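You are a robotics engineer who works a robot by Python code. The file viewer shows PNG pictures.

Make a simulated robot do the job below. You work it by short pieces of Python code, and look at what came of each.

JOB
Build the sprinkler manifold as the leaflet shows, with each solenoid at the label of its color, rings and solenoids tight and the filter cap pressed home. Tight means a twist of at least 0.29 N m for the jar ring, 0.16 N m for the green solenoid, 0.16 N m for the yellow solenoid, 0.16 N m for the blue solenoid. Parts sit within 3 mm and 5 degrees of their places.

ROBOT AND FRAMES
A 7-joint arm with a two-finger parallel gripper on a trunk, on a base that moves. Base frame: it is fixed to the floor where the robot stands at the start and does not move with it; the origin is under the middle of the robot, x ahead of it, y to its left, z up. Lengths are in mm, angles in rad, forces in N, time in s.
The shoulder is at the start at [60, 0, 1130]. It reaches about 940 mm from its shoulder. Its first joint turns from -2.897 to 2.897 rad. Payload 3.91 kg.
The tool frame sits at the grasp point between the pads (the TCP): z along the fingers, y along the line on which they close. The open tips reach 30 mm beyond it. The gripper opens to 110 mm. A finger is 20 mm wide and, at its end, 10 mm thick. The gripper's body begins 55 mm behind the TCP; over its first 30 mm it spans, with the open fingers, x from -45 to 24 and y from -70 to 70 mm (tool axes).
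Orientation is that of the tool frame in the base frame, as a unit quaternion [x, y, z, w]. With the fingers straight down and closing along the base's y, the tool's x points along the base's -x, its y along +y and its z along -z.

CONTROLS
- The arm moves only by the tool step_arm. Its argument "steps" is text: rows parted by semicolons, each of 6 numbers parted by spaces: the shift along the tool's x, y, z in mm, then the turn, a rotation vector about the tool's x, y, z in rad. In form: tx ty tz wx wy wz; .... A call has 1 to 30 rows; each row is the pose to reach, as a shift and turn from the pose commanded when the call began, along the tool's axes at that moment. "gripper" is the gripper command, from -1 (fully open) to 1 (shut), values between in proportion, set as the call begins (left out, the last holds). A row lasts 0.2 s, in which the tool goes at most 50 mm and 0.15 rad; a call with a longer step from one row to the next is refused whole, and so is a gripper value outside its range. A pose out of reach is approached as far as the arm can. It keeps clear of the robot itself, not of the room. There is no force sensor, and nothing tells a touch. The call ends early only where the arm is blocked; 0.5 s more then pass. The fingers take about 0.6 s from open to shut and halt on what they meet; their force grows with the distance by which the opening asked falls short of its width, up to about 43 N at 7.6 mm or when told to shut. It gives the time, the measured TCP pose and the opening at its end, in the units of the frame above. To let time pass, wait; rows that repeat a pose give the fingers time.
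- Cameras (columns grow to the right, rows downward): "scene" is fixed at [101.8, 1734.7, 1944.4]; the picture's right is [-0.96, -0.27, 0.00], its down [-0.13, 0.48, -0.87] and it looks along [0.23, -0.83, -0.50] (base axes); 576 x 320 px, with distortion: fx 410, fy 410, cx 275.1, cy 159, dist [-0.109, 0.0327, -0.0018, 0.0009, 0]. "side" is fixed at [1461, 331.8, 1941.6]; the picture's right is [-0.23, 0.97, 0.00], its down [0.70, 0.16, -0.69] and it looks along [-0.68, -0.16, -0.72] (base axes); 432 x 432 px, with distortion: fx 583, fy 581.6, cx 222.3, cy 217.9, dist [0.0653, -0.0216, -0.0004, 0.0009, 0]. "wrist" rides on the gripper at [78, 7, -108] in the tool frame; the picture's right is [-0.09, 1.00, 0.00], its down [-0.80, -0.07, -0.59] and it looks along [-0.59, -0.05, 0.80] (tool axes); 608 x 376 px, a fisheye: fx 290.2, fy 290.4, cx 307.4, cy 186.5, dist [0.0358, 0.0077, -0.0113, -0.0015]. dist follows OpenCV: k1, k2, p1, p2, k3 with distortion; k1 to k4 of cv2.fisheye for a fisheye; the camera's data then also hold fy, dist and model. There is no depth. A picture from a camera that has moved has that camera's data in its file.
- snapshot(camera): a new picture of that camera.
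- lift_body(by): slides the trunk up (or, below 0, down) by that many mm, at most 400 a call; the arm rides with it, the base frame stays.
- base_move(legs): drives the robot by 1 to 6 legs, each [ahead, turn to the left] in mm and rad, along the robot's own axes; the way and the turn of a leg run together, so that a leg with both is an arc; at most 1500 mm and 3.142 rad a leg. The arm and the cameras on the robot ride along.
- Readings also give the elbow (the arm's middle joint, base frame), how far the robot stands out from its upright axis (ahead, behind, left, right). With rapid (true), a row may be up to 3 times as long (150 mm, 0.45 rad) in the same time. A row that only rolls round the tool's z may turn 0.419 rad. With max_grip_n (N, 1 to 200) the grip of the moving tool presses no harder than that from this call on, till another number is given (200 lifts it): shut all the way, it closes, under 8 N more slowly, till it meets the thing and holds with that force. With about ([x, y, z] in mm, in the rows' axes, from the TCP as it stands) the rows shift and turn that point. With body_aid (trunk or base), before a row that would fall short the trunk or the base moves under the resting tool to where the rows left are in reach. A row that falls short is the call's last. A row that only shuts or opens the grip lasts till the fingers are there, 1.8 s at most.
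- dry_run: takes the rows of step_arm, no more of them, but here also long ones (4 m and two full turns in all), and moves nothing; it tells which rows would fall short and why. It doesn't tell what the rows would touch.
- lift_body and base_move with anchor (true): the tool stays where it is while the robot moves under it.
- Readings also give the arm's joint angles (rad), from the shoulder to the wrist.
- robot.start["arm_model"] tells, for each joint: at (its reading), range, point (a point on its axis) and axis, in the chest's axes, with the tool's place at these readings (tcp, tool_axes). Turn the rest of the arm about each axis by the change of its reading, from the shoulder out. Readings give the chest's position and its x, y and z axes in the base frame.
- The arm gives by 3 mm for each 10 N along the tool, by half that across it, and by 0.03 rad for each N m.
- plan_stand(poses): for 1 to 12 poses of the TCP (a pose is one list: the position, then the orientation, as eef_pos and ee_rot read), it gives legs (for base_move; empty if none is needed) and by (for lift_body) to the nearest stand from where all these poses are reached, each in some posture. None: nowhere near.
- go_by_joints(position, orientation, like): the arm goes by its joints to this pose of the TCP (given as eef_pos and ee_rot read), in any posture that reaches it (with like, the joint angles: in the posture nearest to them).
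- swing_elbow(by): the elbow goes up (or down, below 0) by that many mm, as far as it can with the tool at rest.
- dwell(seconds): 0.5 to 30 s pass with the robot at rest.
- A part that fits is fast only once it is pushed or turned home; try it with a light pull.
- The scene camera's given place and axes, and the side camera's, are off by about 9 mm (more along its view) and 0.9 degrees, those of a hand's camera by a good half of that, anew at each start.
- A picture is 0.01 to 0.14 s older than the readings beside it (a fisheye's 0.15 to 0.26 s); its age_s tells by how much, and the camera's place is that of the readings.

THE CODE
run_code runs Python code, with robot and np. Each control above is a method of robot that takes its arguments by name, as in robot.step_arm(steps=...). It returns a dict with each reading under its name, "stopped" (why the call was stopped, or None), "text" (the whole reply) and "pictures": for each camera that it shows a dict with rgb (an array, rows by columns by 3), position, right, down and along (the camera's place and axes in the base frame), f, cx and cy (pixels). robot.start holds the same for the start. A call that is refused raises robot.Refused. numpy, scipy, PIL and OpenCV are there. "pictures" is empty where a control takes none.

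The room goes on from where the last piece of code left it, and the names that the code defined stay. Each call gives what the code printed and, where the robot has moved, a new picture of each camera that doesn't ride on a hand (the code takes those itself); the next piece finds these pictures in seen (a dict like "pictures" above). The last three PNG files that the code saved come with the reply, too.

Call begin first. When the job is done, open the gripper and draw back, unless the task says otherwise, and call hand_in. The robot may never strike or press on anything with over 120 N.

Request:
begin()

```text
The code runs in /workdir/runs/start0.
time: 0.0
eef_pos: [423.6, -93.7, 1107.3]
ee_rot: [0.0, 1.0, 0.0, 0.0]
opening: 110.2
joint angles: [0.241, 0.11, -0.009, 2.142, 0.002, 0.89, -0.251]
elbow: [138.8, -20.4, 1501.9]
trunk travel left (down, up): [-575.0, 35.0]
robot x, y, heading: [-0.6, 1.1, -0.003]
stands out: [477.0, 250.0, 258.0, 258.0]
chest position: [-0.5, 1.1, 1130.2]
chest axes: [[1.0, 0.0, 0.0], [0.0, 1.0, 0.0], [0.0, 0.0, 1.0]]
at 0 s; pictures: scene, side
```

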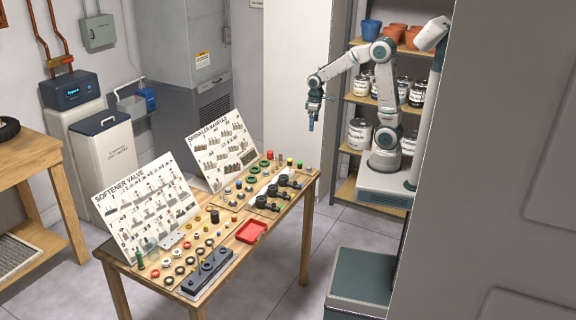

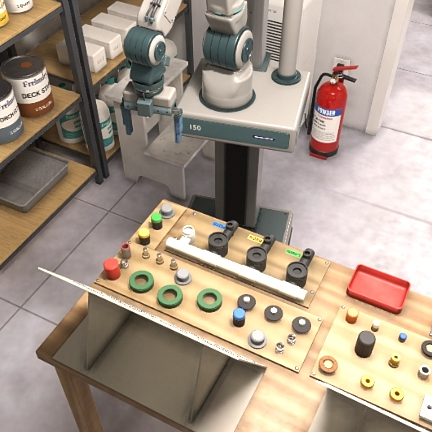

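```python
import cv2, json
from PIL import Image
s=robot.start
print({k:v for k,v in s.items() if k not in('pictures',)})
for c,p in s['pictures'].items():
    print(c,{k:v for k,v in p.items() if k!='rgb'})
def save(a,name,sc=1,crop=None):
    if crop: a=a[crop[1]:crop[3],crop[0]:crop[2]]
    if sc!=1: a=cv2.resize(a,None,fx=sc,fy=sc,interpolation=cv2.INTER_CUBIC)
    Image.fromarray(a).save(name)
save(s['pictures']['side']['rgb'],'a.png',4,(60,180,360,400))
save(s['pictures']['scene']['rgb'],'b.png',5,(80,90,340,320))
w=robot.snapshot(camera='wrist')
print({k:v for k,v in w['pictures']['wrist'].items() if k!='rgb'})
save(w['pictures']['wrist']['rgb'],'c.png',2)
```

```text
{'stopped': None, 'text': 'time: 0.0\neef_pos: [423.6, -93.7, 1107.3]\nee_rot: [0.0, 1.0, 0.0, 0.0]\nopening: 110.2\njoint angles: [0.241, 0.11, -0.009, 2.142, 0.002, 0.89, -0.251]\nelbow: [138.8, -20.4, 1501.9]\ntrunk travel left (down, up): [-575.0, 35.0]\nrobot x, y, heading: [-0.6, 1.1, -0.003]\nstands out: [477.0, 250.0, 258.0, 258.0]\nchest position: [-0.5, 1.1, 1130.2]\nchest axes: [[1.0, 0.0, 0.0], [0.0, 1.0, 0.0], [0.0, 0.0, 1.0]]', 'time': 0.0, 'eef_pos': [423.6, -93.7, 1107.3], 'ee_rot': [0.0, 1.0, 0.0, 0.0], 'opening': 110.2, 'joint angles': [0.241, 0.11, -0.009, 2.142, 0.002, 0.89, -0.251], 'elbow': [138.8, -20.4, 1501.9], 'trunk travel left (down, up)': [-575.0, 35.0], 'robot x, y, heading': [-0.6, 1.1, -0.003], 'stands out': [477.0, 250.0, 258.0, 258.0], 'chest position': [-0.5, 1.1, 1130.2], 'chest axes': [[1.0, 0.0, 0.0], [0.0, 1.0, 0.0], [0.0, 0.0, 1.0]], 'arm_model': {'at': [0.24138, 0.11048, -0.00908, 2.14065, 0.00122, 0.89047, -0.25115], 'range': [[-2.86234, 2.86234], [-1.46608, 2.05949], [-2.56563, 2.56563], [0.03491, 2.56563], [-2.86234, 2.86234], [-2.00713, 2.00713], [-3.00197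, 3.00197]], 'point': [[60.0, 0.0, -159.9], [60.0, -0.1, 0.1], [72.2, -3.1, 113.4], [137.0, -19.4, 373.6], [244.4, -46.9, 332.5], [423.6, -92.9, 182.8], [423.6, -92.9, 112.8]], 'axis': [[0.0, 0.0, -1.0], [0.2391, 0.971, 0.0001], [0.107, -0.0264, 0.9939], [0.2478, 0.9688, -0.0009], [0.753, -0.1932, -0.629], [0.2485, 0.9686, 0.0], [0.0, 0.0, -1.0]], 'slides': [False, False, False, False, False, False, False], 'tcp': [423.6, -92.9, -22.2], 'tool_axes': [[-1.0, -0.0001, 0.0], [-0.0001, 1.0, 0.0], [0.0, 0.0, -1.0]]}}
scene {'position': array([ 101.8, 1734.7, 1944.4]), 'right': array([-0.9638, -0.2667,  0.    ]), 'down': array([-0.1335,  0.4826, -0.8656]), 'along': array([ 0.2308, -0.8343, -0.5007]), 'f': 410.0, 'cx': 275.1, 'cy': 159.0, 'fy': 410.0, 'dist': array([-0.109 ,  0.0327, -0.0018,  0.0009,  0.    ]), 'model': 'radial', 'age_s': 0.068}
wrist {'position': array([ 346.4,  -86.3, 1215.9]), 'right': array([8.430e-02, 9.964e-01, 5.000e-04]), 'down': array([ 0.8013, -0.0681,  0.5943]), 'along': array([ 0.5923, -0.0497, -0.8042]), 'f': 290.2, 'cx': 307.4, 'cy': 186.5, 'fy': 290.4, 'dist': array([ 0.0358,  0.0077, -0.0113, -0.0015]), 'model': 'fisheye', 'age_s': 0.188}
side {'position': array([1461. ,  331.8, 1941.6]), 'right': array([-0.2272,  0.9738,  0.    ]), 'down': array([ 0.7017,  0.1637, -0.6934]), 'along': array([-0.6752, -0.1576, -0.7206]), 'f': 583.0, 'cx': 222.3, 'cy': 217.9, 'fy': 581.6, 'dist': array([ 0.0653, -0.0216, -0.0004,  0.0009,  0.    ]), 'model': 'radial', 'age_s': 0.067}
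{'position': array([ 346.4,  -86.3, 1215.9]), 'right': array([8.430e-02, 9.964e-01, 5.000e-04]), 'down': array([ 0.8013, -0.0681,  0.5943]), 'along': array([ 0.5923, -0.0497, -0.8042]), 'f': 290.2, 'cx': 307.4, 'cy': 186.5, 'fy': 290.4, 'dist': array([ 0.0358,  0.0077, -0.0113, -0.0015]), 'model': 'fisheye', 'age_s': 0.188}
at 0 s; pictures: a.png, b.png, c.png
```

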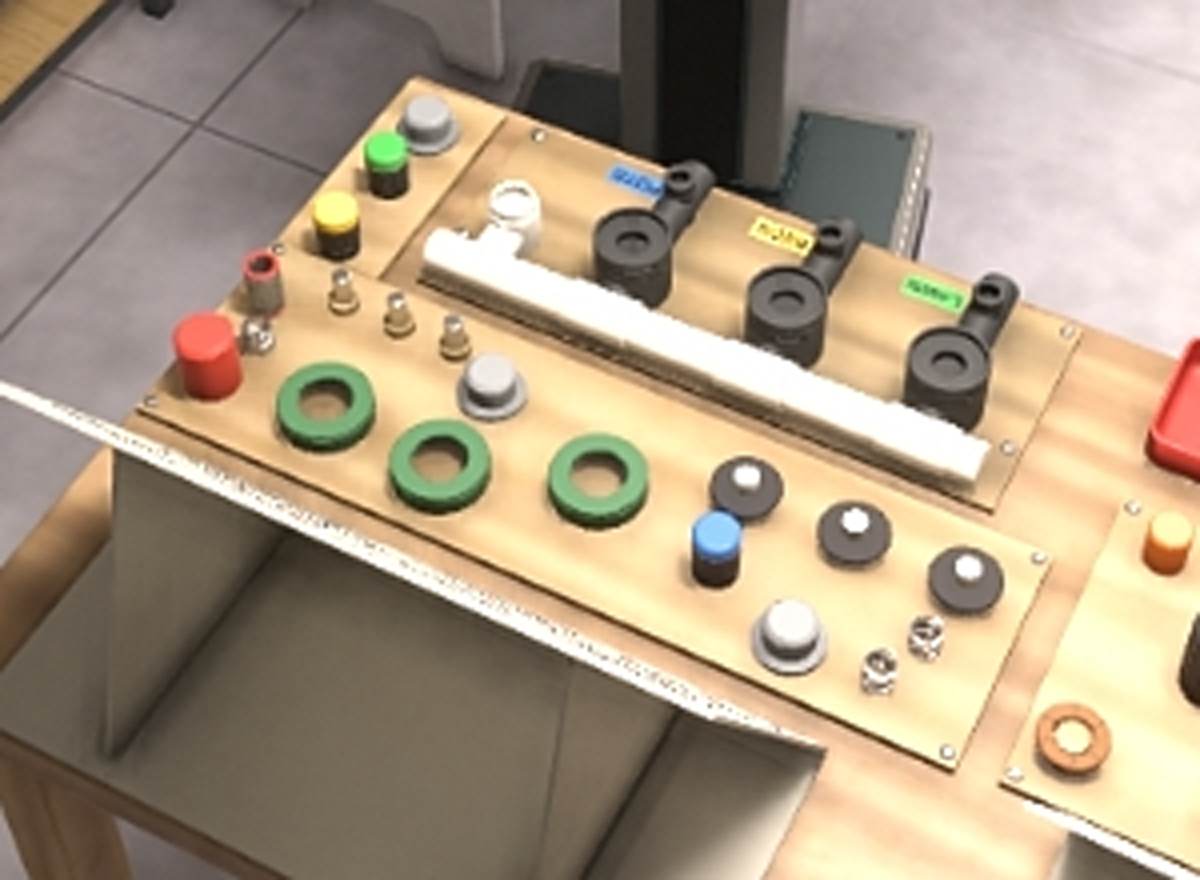

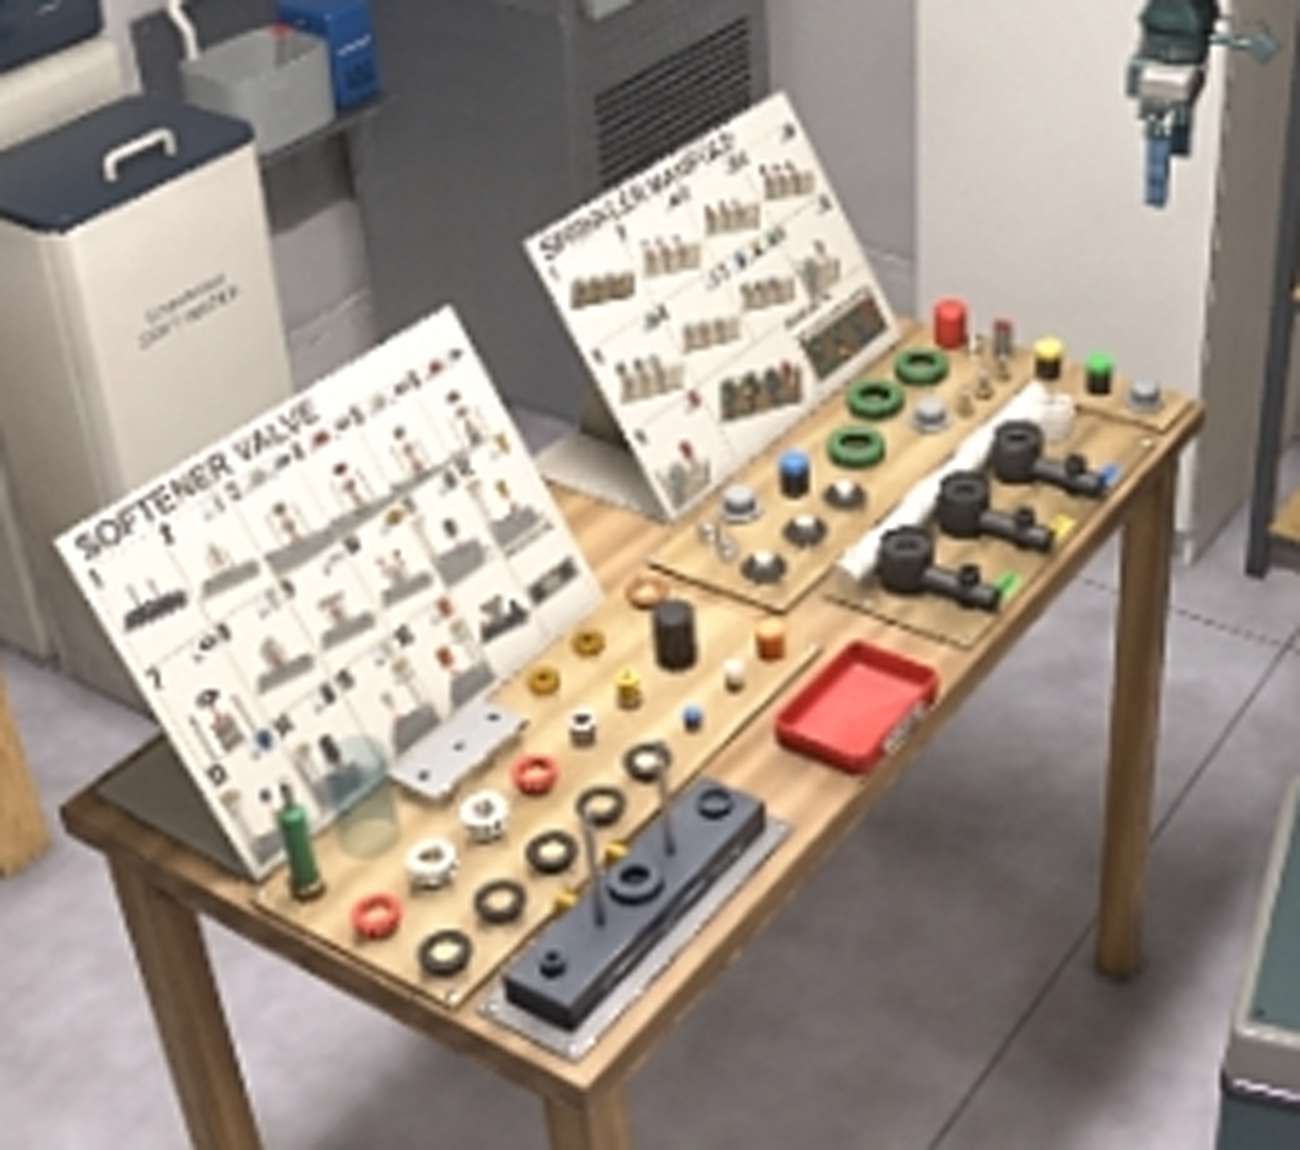

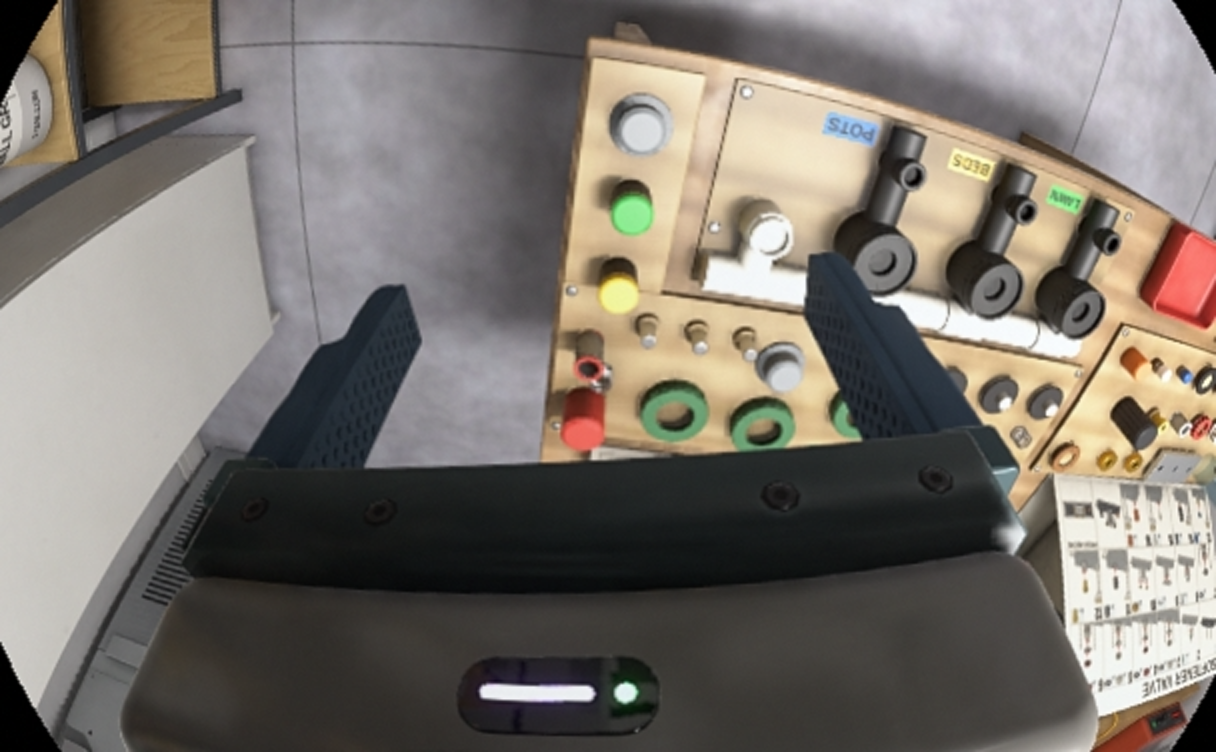

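```python
import time
from scipy.spatial.transform import Rotation as Rot
from scipy.optimize import least_squares
np.set_printoptions(precision=3,suppress=True,linewidth=160)
def Kof(p): return np.array([[p['f'],0,p['cx']],[0,p.get('fy',p['f']),p['cy']],[0,0,1.]])
def Rof(p): 
    M=np.array([p['right'],p['down'],p['along']]).T
    u,_,vt=np.linalg.svd(M); return u@vt
def ray(p,uv):
    uv=np.array(uv,float).reshape(-1,1,2)
    if p['model']=='fisheye': n=cv2.fisheye.undistortPoints(uv,Kof(p),np.array(p['dist'],float))
    else: n=cv2.undistortPoints(uv,Kof(p),np.array(p['dist'],float))
    n=n.reshape(-1,2); d=np.c_[n,np.ones(len(n))]@Rof(p).T
    d/=np.linalg.norm(d,axis=1)[:,None]
    return d[0] if len(d)==1 else d
def proj(p,X):
    X=np.array(X,float); one=X.ndim==1; X=X.reshape(-1,3)
    c=(X-p['position'])@Rof(p)
    if p['model']=='fisheye':
        r=np.hypot(c[:,0],c[:,1]); th=np.arctan2(r,c[:,2]); k=p['dist']
        td=th*(1+k[0]*th**2+k[1]*th**4+k[2]*th**6+k[3]*th**8)
        s=td/np.maximum(r,1e-9)
        uv=np.c_[p['f']*c[:,0]*s+p['cx'],p['fy']*c[:,1]*s+p['cy']]
    else:
        uv=cv2.projectPoints(c.reshape(-1,1,3),np.zeros(3),np.zeros(3),Kof(p),np.array(p['dist'],float))[0].reshape(-1,2)
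    return uv[0] if one else uv
def onz(p,uv,z):
    d=ray(p,uv); 
    if d.ndim==1: return p['position']+d*(z-p['position'][2])/d[2]
    return p['position']+d*((z-p['position'][2])/d[:,2])[:,None]
def tri(obs):
    A=np.zeros((3,3));b=np.zeros(3)
    for p,uv in obs:
        d=ray(p,uv);M=np.eye(3)-np.outer(d,d);A+=M;b+=M@p['position']
    X=np.linalg.solve(A,b)
    return X,[np.round(proj(p,X)-uv,1) for p,uv in obs]
W0=w['pictures']['wrist'];S0=s['pictures']['side'];C0=s['pictures']['scene']
def sd(x,y): return (60+(x+.5)/4-.5,180+(y+.5)/4-.5)
def sc_(x,y): return (80+(x+.5)/5-.5,90+(y+.5)/5-.5)
def h(x,y): return ((x+.5)/2-.5,(y+.5)/2-.5)
for n,a,b,c in [('screw',(746,92),(539,134),(1147,441)),('screw2',(1128,216),(1067,331),None),('green',(632,211),(387,149),(1099,362)),('red',(583,428),(205,338),(950,308)),('valve1',(882,261),(632,240),(1018,434)),('valve3',(1080,314),(947,362),(906,541))]:
    o=[(W0,h(*a)),(S0,sd(*b))]+([(C0,sc_(*c))] if c else [])
    print(n,*tri(o))
for n,b in [('tl',(783,92)),('tr',(525,240)),('bl',(668,520))]:
    print(n)
print(tri([(S0,(38.5,268)),(C0,sc_(783,92))]),tri([(S0,sd(826,748)),(C0,sc_(525,240))]))
```

```text
screw [407.885   1.365 818.671] [array([ 3.9, -3.9]), array([-2.7, -0.6]), array([-1. ,  0.3])]
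screw2 [500.538 371.971 818.092] [array([ 0.6, -0.2]), array([-0.4,  0.3])]
green [476.504 -80.76  855.462] [array([ 4.2, -3.9]), array([-2.7, -1. ]), array([-0.8,  0.1])]
red [ 654.783 -134.98   863.376] [array([ 2.1, -2. ]), array([-2.2, -2.2]), array([-0.8,  0.4])]
valve1 [520.819  93.209 861.846] [array([ 3.1, -2.3]), array([-2.8, -1.7]), array([-1.2,  0.8])]
valve3 [573.289 298.582 864.088] [array([ 1.6, -1.4]), array([-2.4, -2.1]), array([-1.5,  0.9])]
tl
tr
bl
(array([ 850.912, -172.115, 1076.426]), [array([-1.4, -3.3]), array([-0.8,  1. ])]) (array([ 952.357,  274.724, 1094.042]), [array([ -7.3, -14.6]), array([-4.8,  3.2])])
at 0 s; pictures: none, as the robot has not moved
```

```python
class St: pass
G=St(); G.p=np.array(s['eef_pos'],float); G.R=Rot.from_quat(s['ee_rot']); G.last=s; G.log=[]
def Rdown(yaw=0,tilt=0):
    # yaw about base z (deg); tilt: fingers lean toward the yawed +x (deg)
    return Rot.from_euler('z',yaw,degrees=True)*Rot.from_euler('y',-tilt,degrees=True)*Rot.from_quat([0,1,0,0])
def meas(r=None):
    r=r or G.last
    return np.array(r['eef_pos'],float),Rot.from_quat(r['ee_rot'])
def sync(r):
    G.last=r; G.p,G.R=meas(r)
def rowsfor(poses,p0,R0):
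    out=[]
    for p,R in poses:
        t=R0.inv().apply(np.array(p)-p0); wv=(R0.inv()*R).as_rotvec()
        out.append(' '.join('%.3f'%v for v in t)+' '+' '.join('%.5f'%v for v in wv))
    return '; '.join(out)
def run(poses,quiet=False,**kw):
    r=robot.step_arm(steps=rowsfor(poses,G.p,G.R),**kw)
    G.last=r
    if r['stopped']:
        print('STOPPED:',r['stopped']); print(r['text']); G.p,G.R=meas(r)
    else:
        G.p=np.array(poses[-1][0],float); G.R=poses[-1][1]
    return r
def interp(p0,R0,p1,R1,v=40,wv=0.12):
    d=np.linalg.norm(p1-p0); rv=(R0.inv()*R1).as_rotvec(); a=np.linalg.norm(rv)
    n=max(1,int(np.ceil(d/v-1e-6)),int(np.ceil(a/wv-1e-6)))
    return [(p0+(p1-p0)*i/n,R0*Rot.from_rotvec(rv*i/n)) for i in range(1,n+1)]
def status(tag=''):
    p,R=meas(); r=G.last
    print(tag,'t',r['time'],'pos',p,'err',p-G.p,'rerr(deg)',np.degrees((R*G.R.inv()).as_rotvec()),'open',r['opening'],'q',r['joint angles'])
def goto(p=None,R=None,v=40,wv=0.12,hold=0,show=True,**kw):
    p=G.p.copy() if p is None else np.array(p,float); R=G.R if R is None else R
    ps=interp(G.p,G.R,p,R,v,wv)+[(p,R)]*hold
    while ps:
        # keep each call's total turn under pi
        k=0
        while k<min(30,len(ps)) and (G.R.inv()*ps[k][1]).magnitude()<2.9: k+=1
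        r=run(ps[:k],**kw); ps=ps[k:]
        if r['stopped']: break
    if show: status()
    return r
def snap(name=None,sc=2,crop=None,rot=False,cam='wrist'):
    r=robot.snapshot(camera=cam); p=r['pictures'][cam]; p=dict(p)
    if 'eef_pos' in r: G.last=r
    p['tcp'],p['Rt']=meas(); p['open']=G.last['opening']; p['cmd']=G.p.copy()
    if name:
        a=p['rgb']
        if crop: a=a[crop[1]:crop[3],crop[0]:crop[2]]
        if rot: a=np.ascontiguousarray(a[::-1,::-1])
        save(a,name,sc)
    return p
print(robot.dry_run(steps=rowsfor([(np.array([640,110,1120.]),Rdown(-14,33))],G.p,G.R))['text'])
r=goto([640,110,1130],Rdown(-14,33))
print(r.keys(), r['pictures'].keys())
L1=snap('a.png',2,rot=True)
```

```text
every row is in reach
 t 2.1 pos [ 640.   112.  1130.7] err [0.  2.  0.7] rerr(deg) [-0.165  0.13   0.049] open 110.2 q [-0.365, 0.396, -0.098, 1.768, -0.497, 0.527, 0.901]
dict_keys(['stopped', 'text', 'time', 'eef_pos', 'ee_rot', 'opening', 'joint angles', 'elbow', "joints allow a turn about the tool's z of", 'trunk travel left (down, up)', 'robot x, y, heading', 'stands out', 'chest position', 'chest axes', 'pictures']) dict_keys([])
at 2 s; pictures: scene, side, a.png
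```

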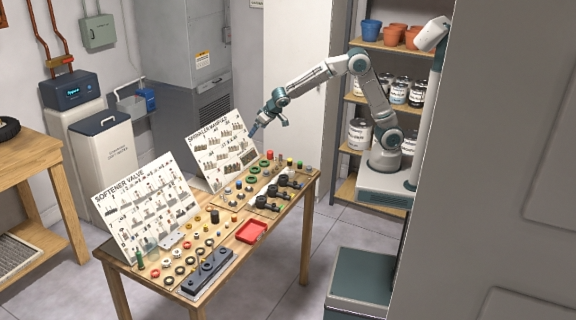

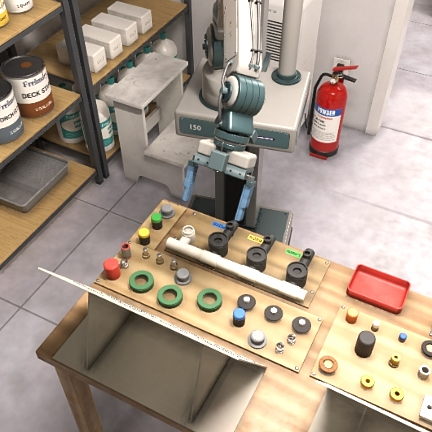

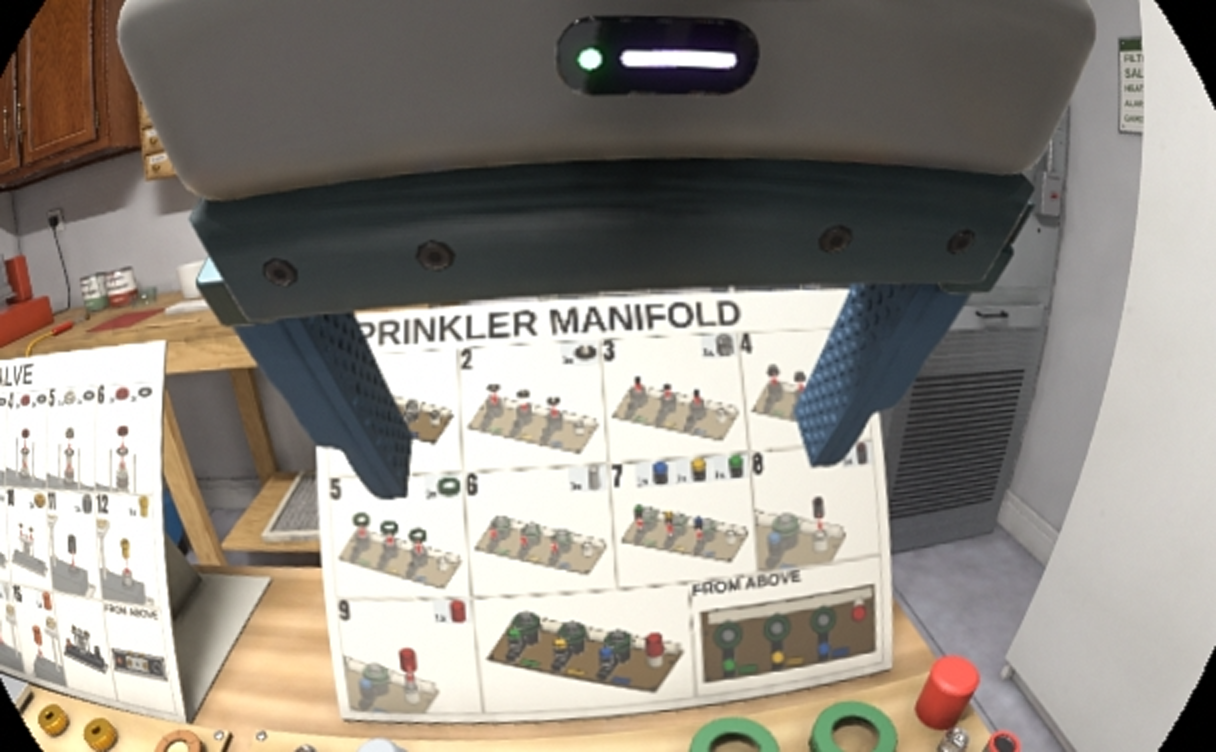

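```python
def hr(x,y): 
    u,v=h(x,y); return (607-u,375-v)
bl=onz(L1,hr(343,720),818);br=onz(L1,hr(891,669),818);print(bl,br,np.linalg.norm(bl-br))
print(tri([(L1,hr(343,720)),(C0,sc_(668,520))]))
print(tri([(L1,hr(891,669)),(C0,sc_(900,340))]))
print(onz(C0,sc_(525,240),1076),onz(S0,sd(826,748),1076))
print(tri([(L1,hr(948,676)),(W0,h(583,428))]))
print(r['text'])
```

```text
[825.214 267.861 818.   ] [ 722.54 -144.02  818.  ] 424.484650268342
(array([816.685, 265.225, 825.276]), [array([-0.1, -1.2]), array([-0.3, -0.3])])
(array([ 716.111, -142.817,  816.088]), [array([-1.7, -3.6]), array([-1. , -0.7])])
[ 963.524  208.348 1076.   ] [ 965.492  290.245 1076.   ]
(array([ 669.174, -141.632,  856.665]), [array([ 0. , -2.5]), array([-0.7,  2. ])])
time: 2.1
eef_pos: [640.0, 112.0, 1130.7]
ee_rot: [0.116, 0.952, -0.036, 0.281]
opening: 110.2
joint angles: [-0.365, 0.396, -0.098, 1.768, -0.497, 0.527, 0.901]
elbow: [231.4, 60.0, 1465.1]
joints allow a turn about the tool's z of: [3.316, -4.363]
trunk travel left (down, up): [-575.0, 35.0]
robot x, y, heading: [-0.6, 1.1, -0.003]
stands out: [679.0, 250.0, 258.0, 258.0]
chest position: [-0.8, 0.9, 1130.2]
chest axes: [[1.0, 0.0001, 0.0003], [-0.0001, 1.0, 0.0002], [-0.0003, -0.0002, 1.0]]
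at 2 s; pictures: none, as the robot has not moved
```

```python
YAW=-14.0
U=np.array([np.cos(np.radians(YAW)),np.sin(np.radians(YAW)),0]);V=np.array([-U[1],U[0],0]);Z=np.array([0,0,1.])
def T(u,v,z): return u*U+v*V+z*Z
def uvz(p): p=np.array(p); return np.stack([p@U,p@V,p@Z],-1)
LB=(bl+br)/2; print(uvz(bl),uvz(br))
a=np.radians(27); Lup=U*np.sin(a)+Z*np.cos(a); Ln=-U*np.cos(a)+Z*np.sin(a)
CAM=np.array([78,7,-108.])
def rect(p,O,ex,ey,xr,yr,ppm=4):
    xs=np.arange(xr[0],xr[1],1/ppm);ys=np.arange(yr[0],yr[1],1/ppm)
    X,Y=np.meshgrid(xs,ys);P=O+X.reshape(-1,1)*ex+Y.reshape(-1,1)*ey
    uv=proj(p,P).astype(np.float32)
    return cv2.remap(p['rgb'],uv[:,0].reshape(X.shape),uv[:,1].reshape(X.shape),cv2.INTER_LANCZOS4)
def lookleaf(x,y,d=205):
    R=Rdown(YAW,42); c=LB-V*x+Lup*y+Ln*d; p=c-R.apply(CAM)
    print('tcp',uvz(p))
    goto(p,R,show=False); return snap()
ims=[]
for x in (-110,110):
    p=lookleaf(x,235)
    ims.append(p)
    save(rect(p,LB,-V,-Lup,(x-130,x+130),(-310,-80),5),'l%d.png'%len(ims))
```

```text
[735.9   459.541 818.   ] [735.919  35.057 818.   ]
tcp [ 790.173  350.299 1092.387]
tcp [ 790.173  130.299 1092.387]
at 5 s; pictures: scene, side, l1.png, l2.png
```

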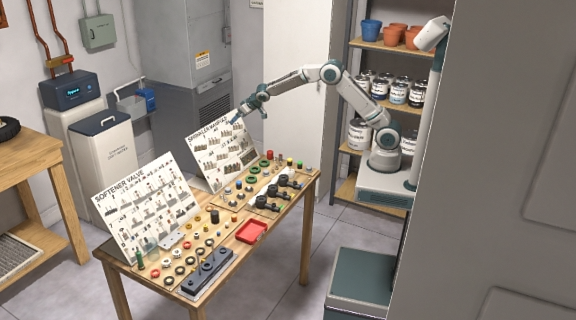

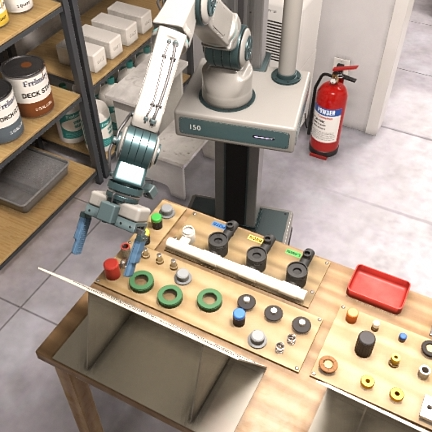

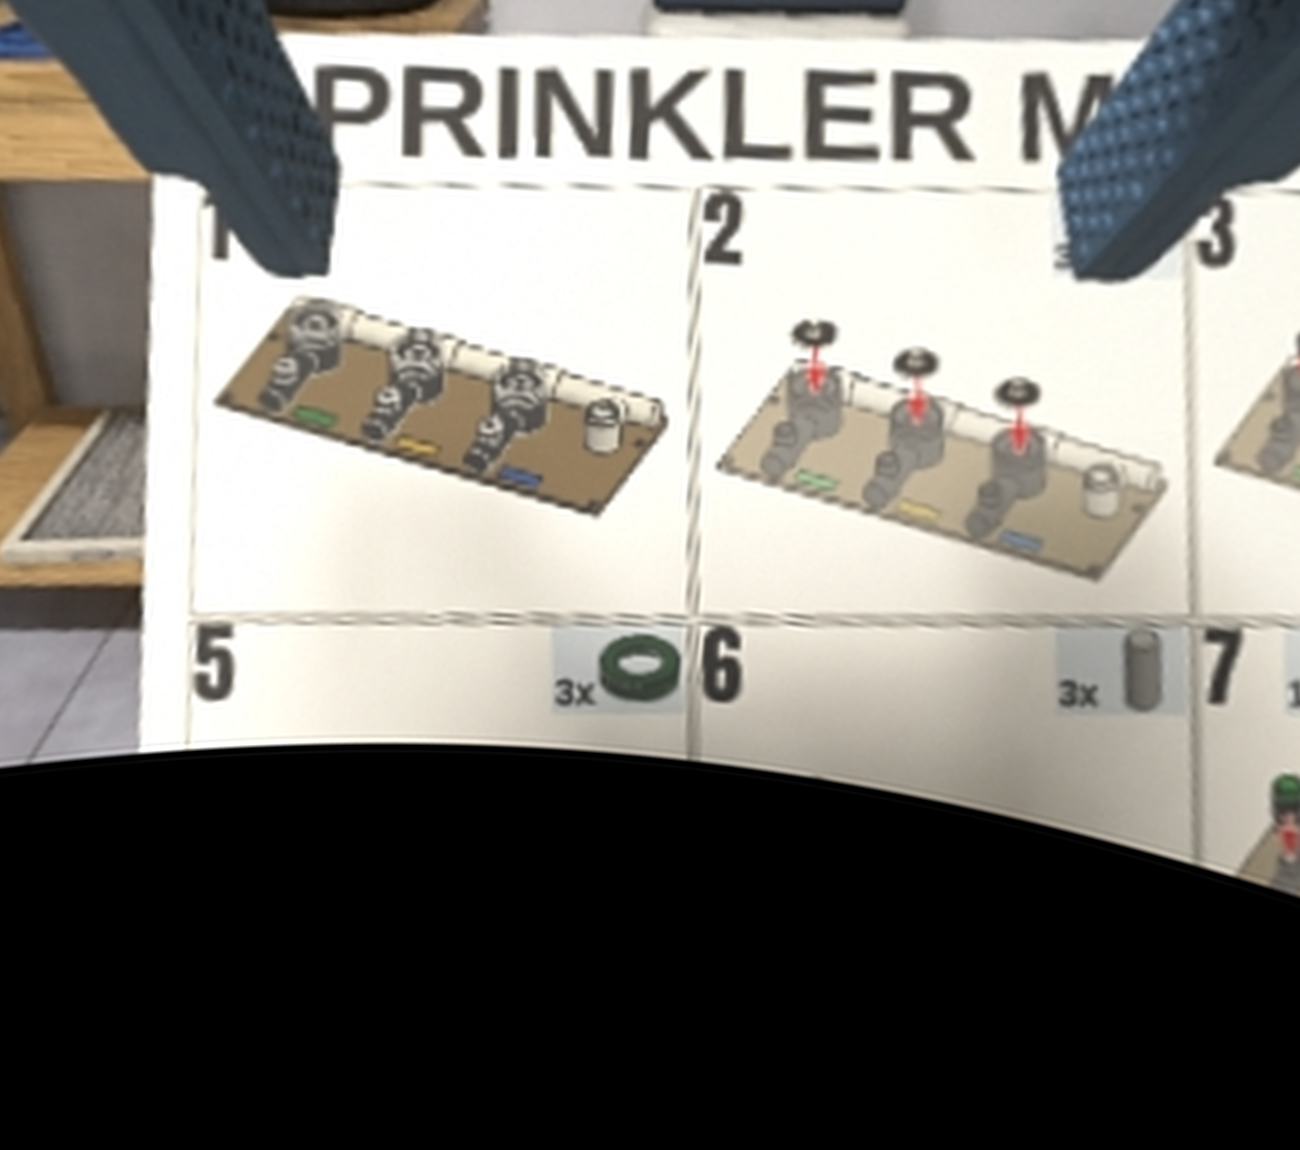

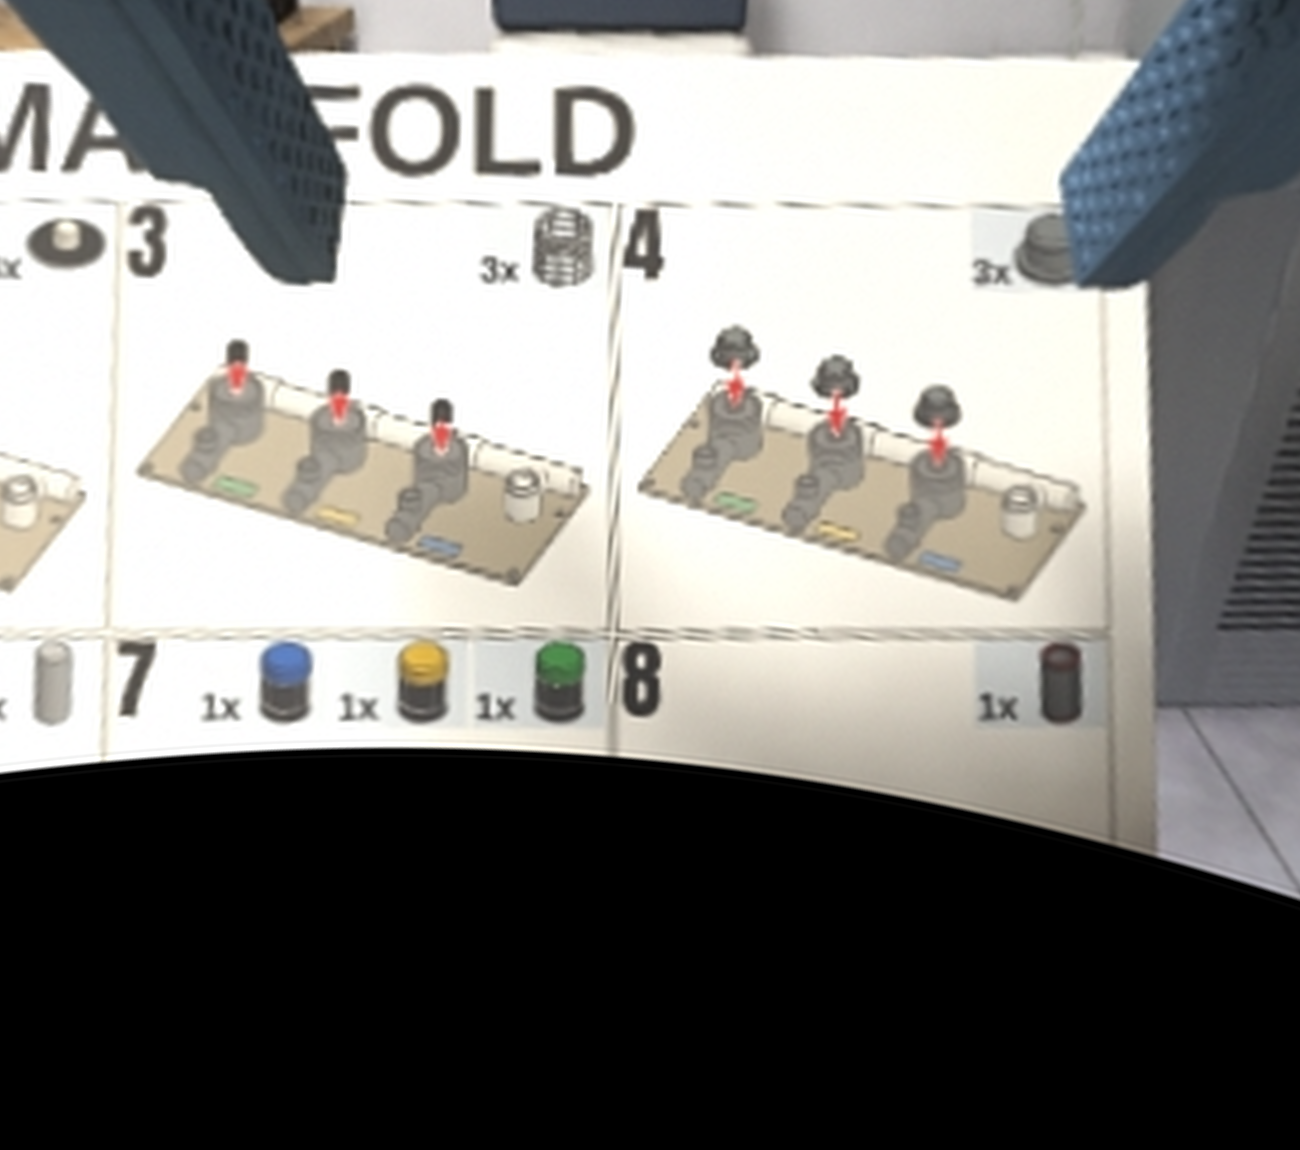

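```python
for x in (110,-110):
    p=lookleaf(x,150)
    ims.append(p)
    save(rect(p,LB,-V,-Lup,(x-130,x+130),(-220,-70),5),'l%d.png'%len(ims))
```

```text
tcp [ 751.583  130.299 1016.652]
tcp [ 751.583  350.299 1016.652]
at 8 s; pictures: scene, side, l3.png, l4.png
```

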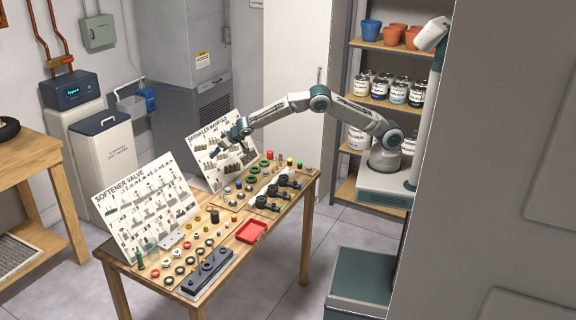

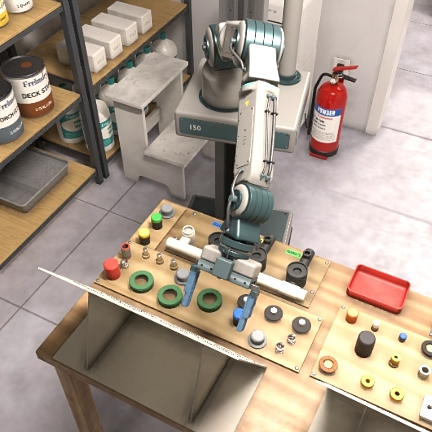

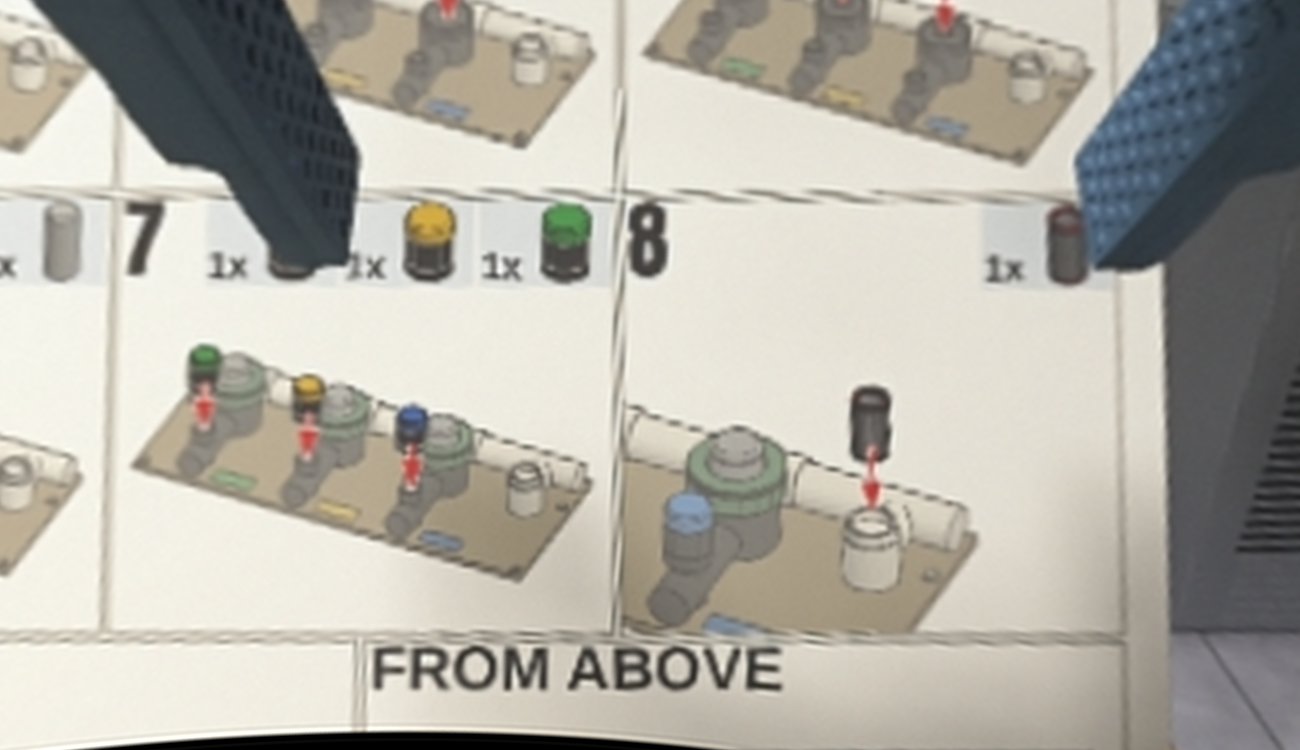

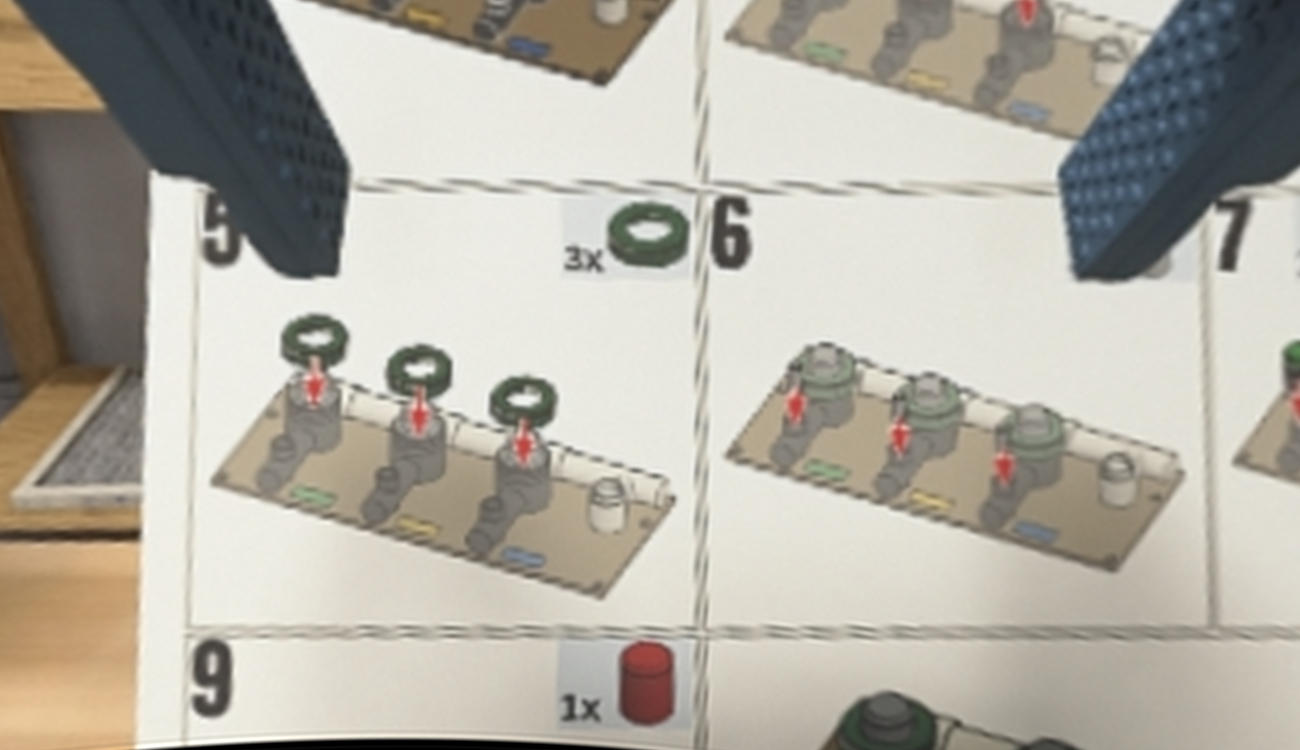

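```python
for x in (-100,100):
    p=lookleaf(x,85,212)
    ims.append(p)
    save(rect(p,LB,-V,-Lup,(x-130,x+130),(-130,10),5),'l%d.png'%len(ims))
goto(T(560,250,1060),Rdown(YAW,0))
```

```text
tcp [715.837 340.299 961.914]
tcp [715.837 140.299 961.914]
 t 12.4 pos [ 605.   109.3 1060.2] err [1.154 2.202 0.2  ] rerr(deg) [-0.156 -0.327 -0.136] open 110.2 q [0.04, 0.607, 0.344, 1.571, -0.234, 1.002, 0.62]
at 12 s; pictures: scene, side, l5.png, l6.png
```

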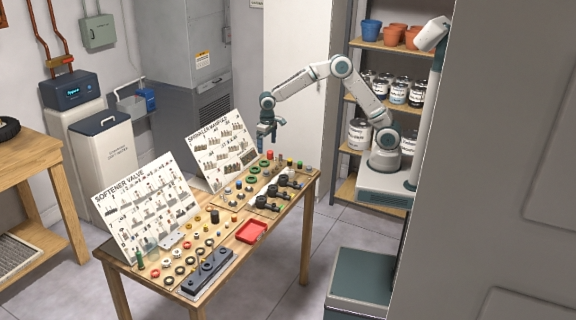

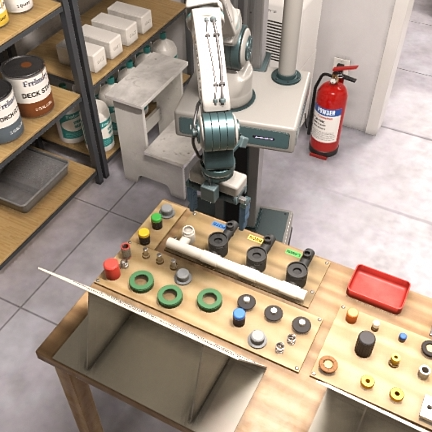

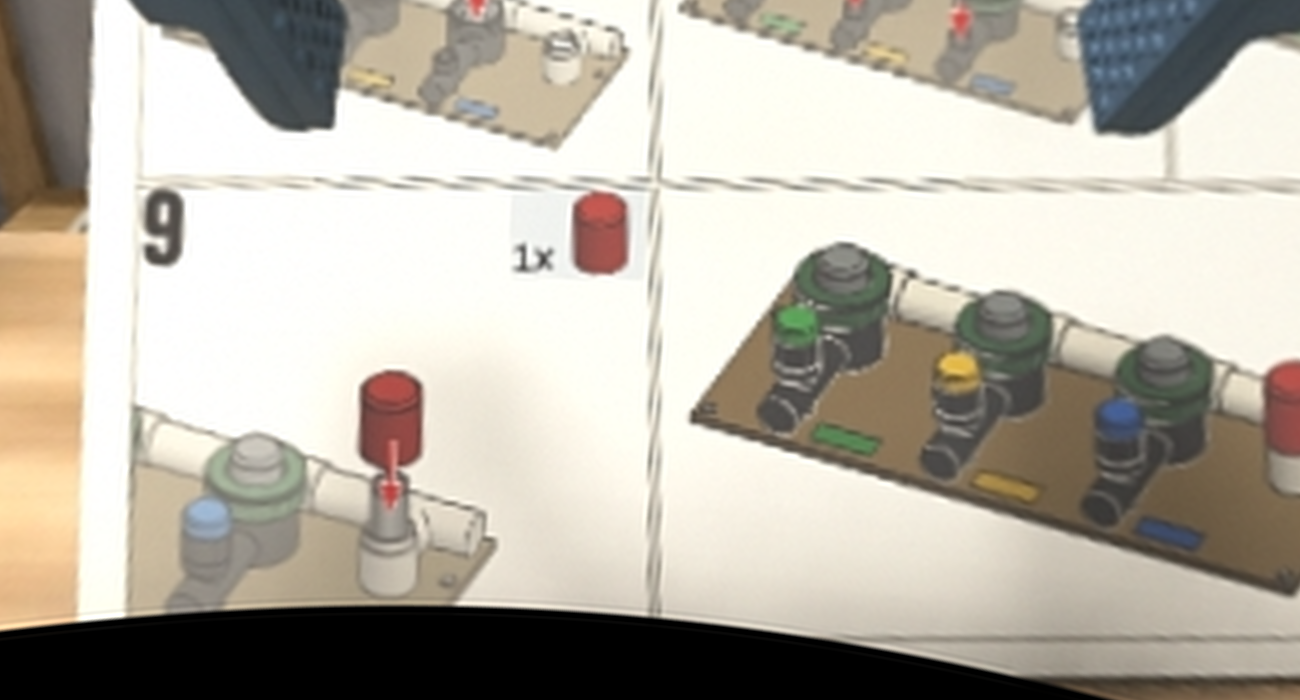

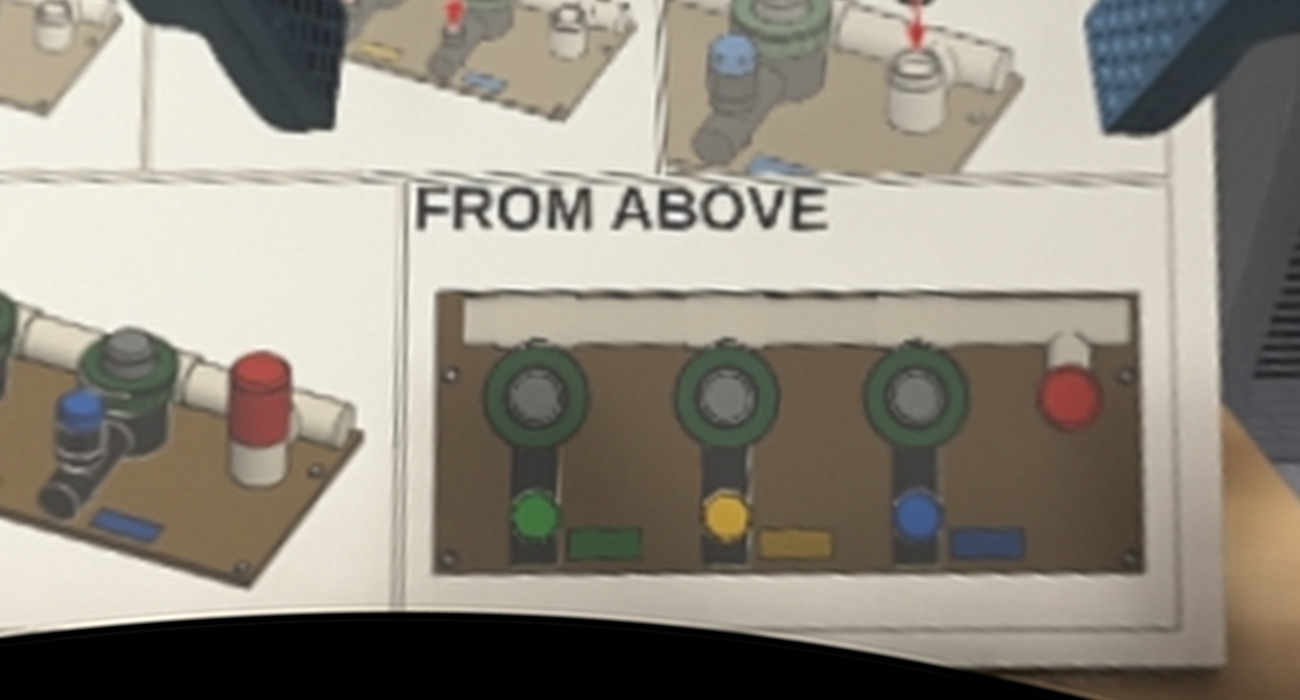

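```python
S=seen['side'];C=seen['scene']
for n,uv in [('stool foot',(184,196)),('wall foot',(368,134)),('wall foot2',(330,125))]:
    print(n,onz(S,uv,0))
print('ext',onz(S,(322,155),300))
for n,uv in [('table leg',(303,283)),('shelf',(331,204))]:
    print(n,onz(C,uv,0))
def draw(p,pts,sc=2,col=(255,0,0),img=None):
    a=cv2.resize(p['rgb'],None,fx=sc,fy=sc,interpolation=cv2.INTER_CUBIC) if img is None else img
    for q in proj(p,np.array(pts).reshape(-1,3)).reshape(-1,2):
        cv2.circle(a,(int((q[0]+.5)*sc),int((q[1]+.5)*sc)),2,col,-1)
    return a
circ=lambda c,r,n=60:np.array(c)+r*np.c_[np.cos(np.linspace(0,2*np.pi,n,endpoint=False)),np.sin(np.linspace(0,2*np.pi,n,endpoint=False)),np.zeros(n)]
pts=np.r_[circ([0,0,0],360),circ(T(50,220,0),360)]
save(draw(S,pts),'a.png');save(draw(C,pts),'b.png')
ps=[list(T(u,v,z))+list(Rdown(YAW).as_quat()) for u,v,z in [(690,470,840),(690,20,840),(400,20,840),(400,470,840)]]
print(robot.plan_stand(poses=ps)['text'])
```

```text
stool foot [-458.94  -304.802    0.   ]
wall foot [-1140.606   522.018     0.   ]
wall foot2 [-1175.123   317.418     0.   ]
ext [-546.105  308.359  300.   ]
table leg [415.932 -55.316  -0.   ]
shelf [ 376.694 -932.115    0.   ]
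legs: [[0.0, 0.983], [270.4, 0.0], [0.0, -0.983]]
by: 0.0
at 12 s; pictures: scene, side, a.png, b.png
```

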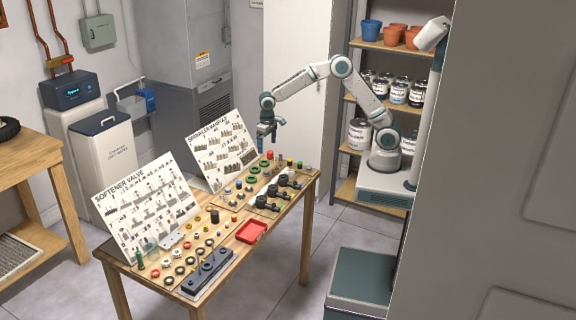

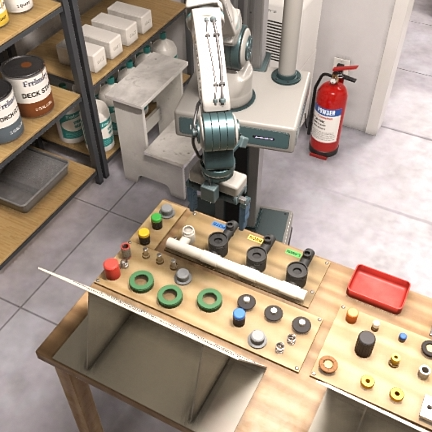

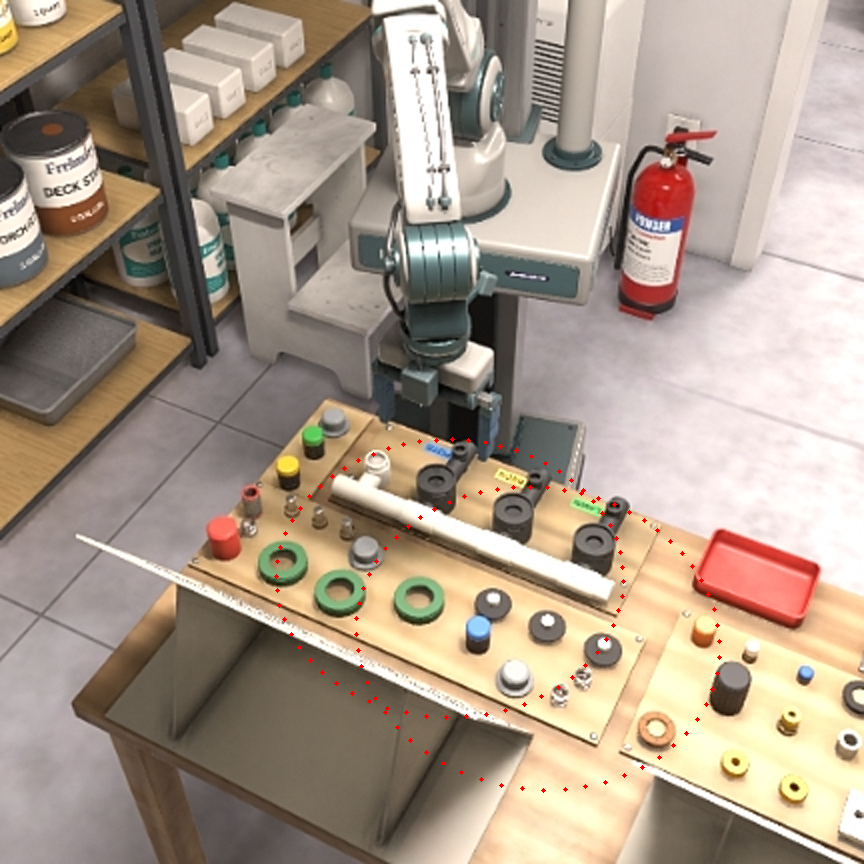

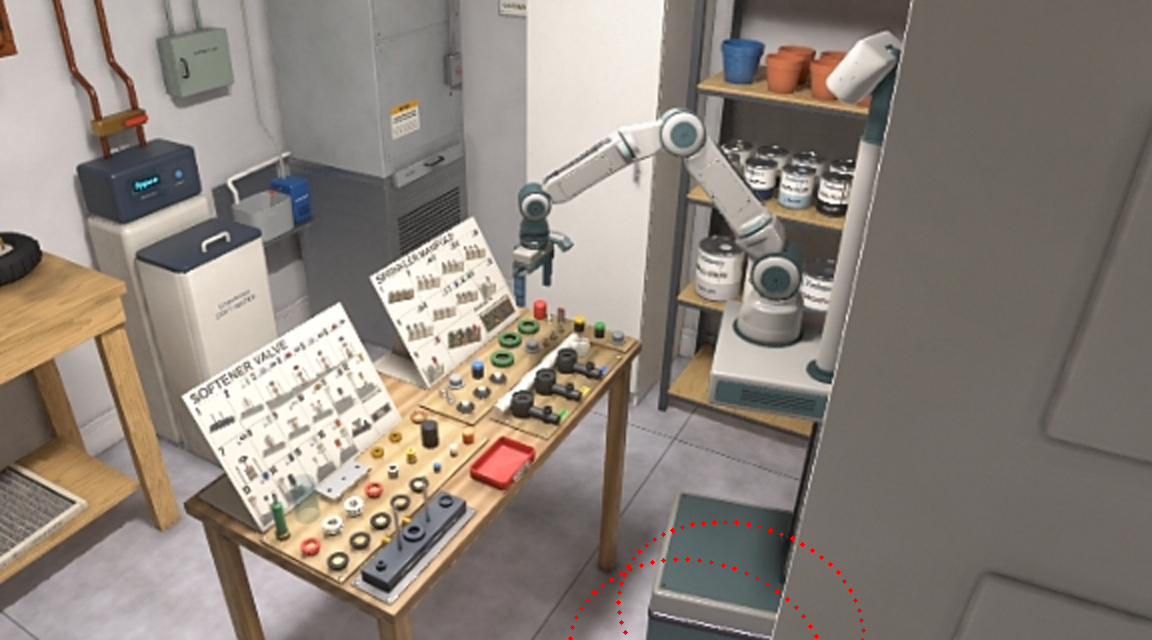

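```python
goto([470,0,1130],Rdown(0))
r=robot.base_move(legs=[[0,1.107],[230,0],[0,-1.107+np.radians(YAW)]])
print(r['text']); sync(r)
```

```text
t 13.9 pos [ 468.4    0.8 1131.6] err [-1.6  0.8  1.6] rerr(deg) [ 0.    -0.115  0.115] open 110.2 q [0.363, 0.166, 0.4, 2.005, -0.077, 0.981, 0.072]
time: 21.8
eef_pos: [557.8, 87.5, 1130.8]
ee_rot: [0.124, 0.992, 0.0, -0.001]
opening: 110.2
joint angles: [0.361, 0.168, 0.398, 2.004, -0.077, 0.984, 0.072]
elbow: [251.9, 146.0, 1498.8]
trunk travel left (down, up): [-575.0, 35.0]
robot x, y, heading: [105.2, 201.8, -0.25]
stands out: [515.0, 250.0, 258.0, 258.0]
chest position: [104.4, 204.0, 1129.3]
chest axes: [[0.9689, -0.2475, 0.0], [0.2475, 0.9689, 0.0], [0.0, -0.0001, 1.0]]
at 22 s; pictures: scene, side
```

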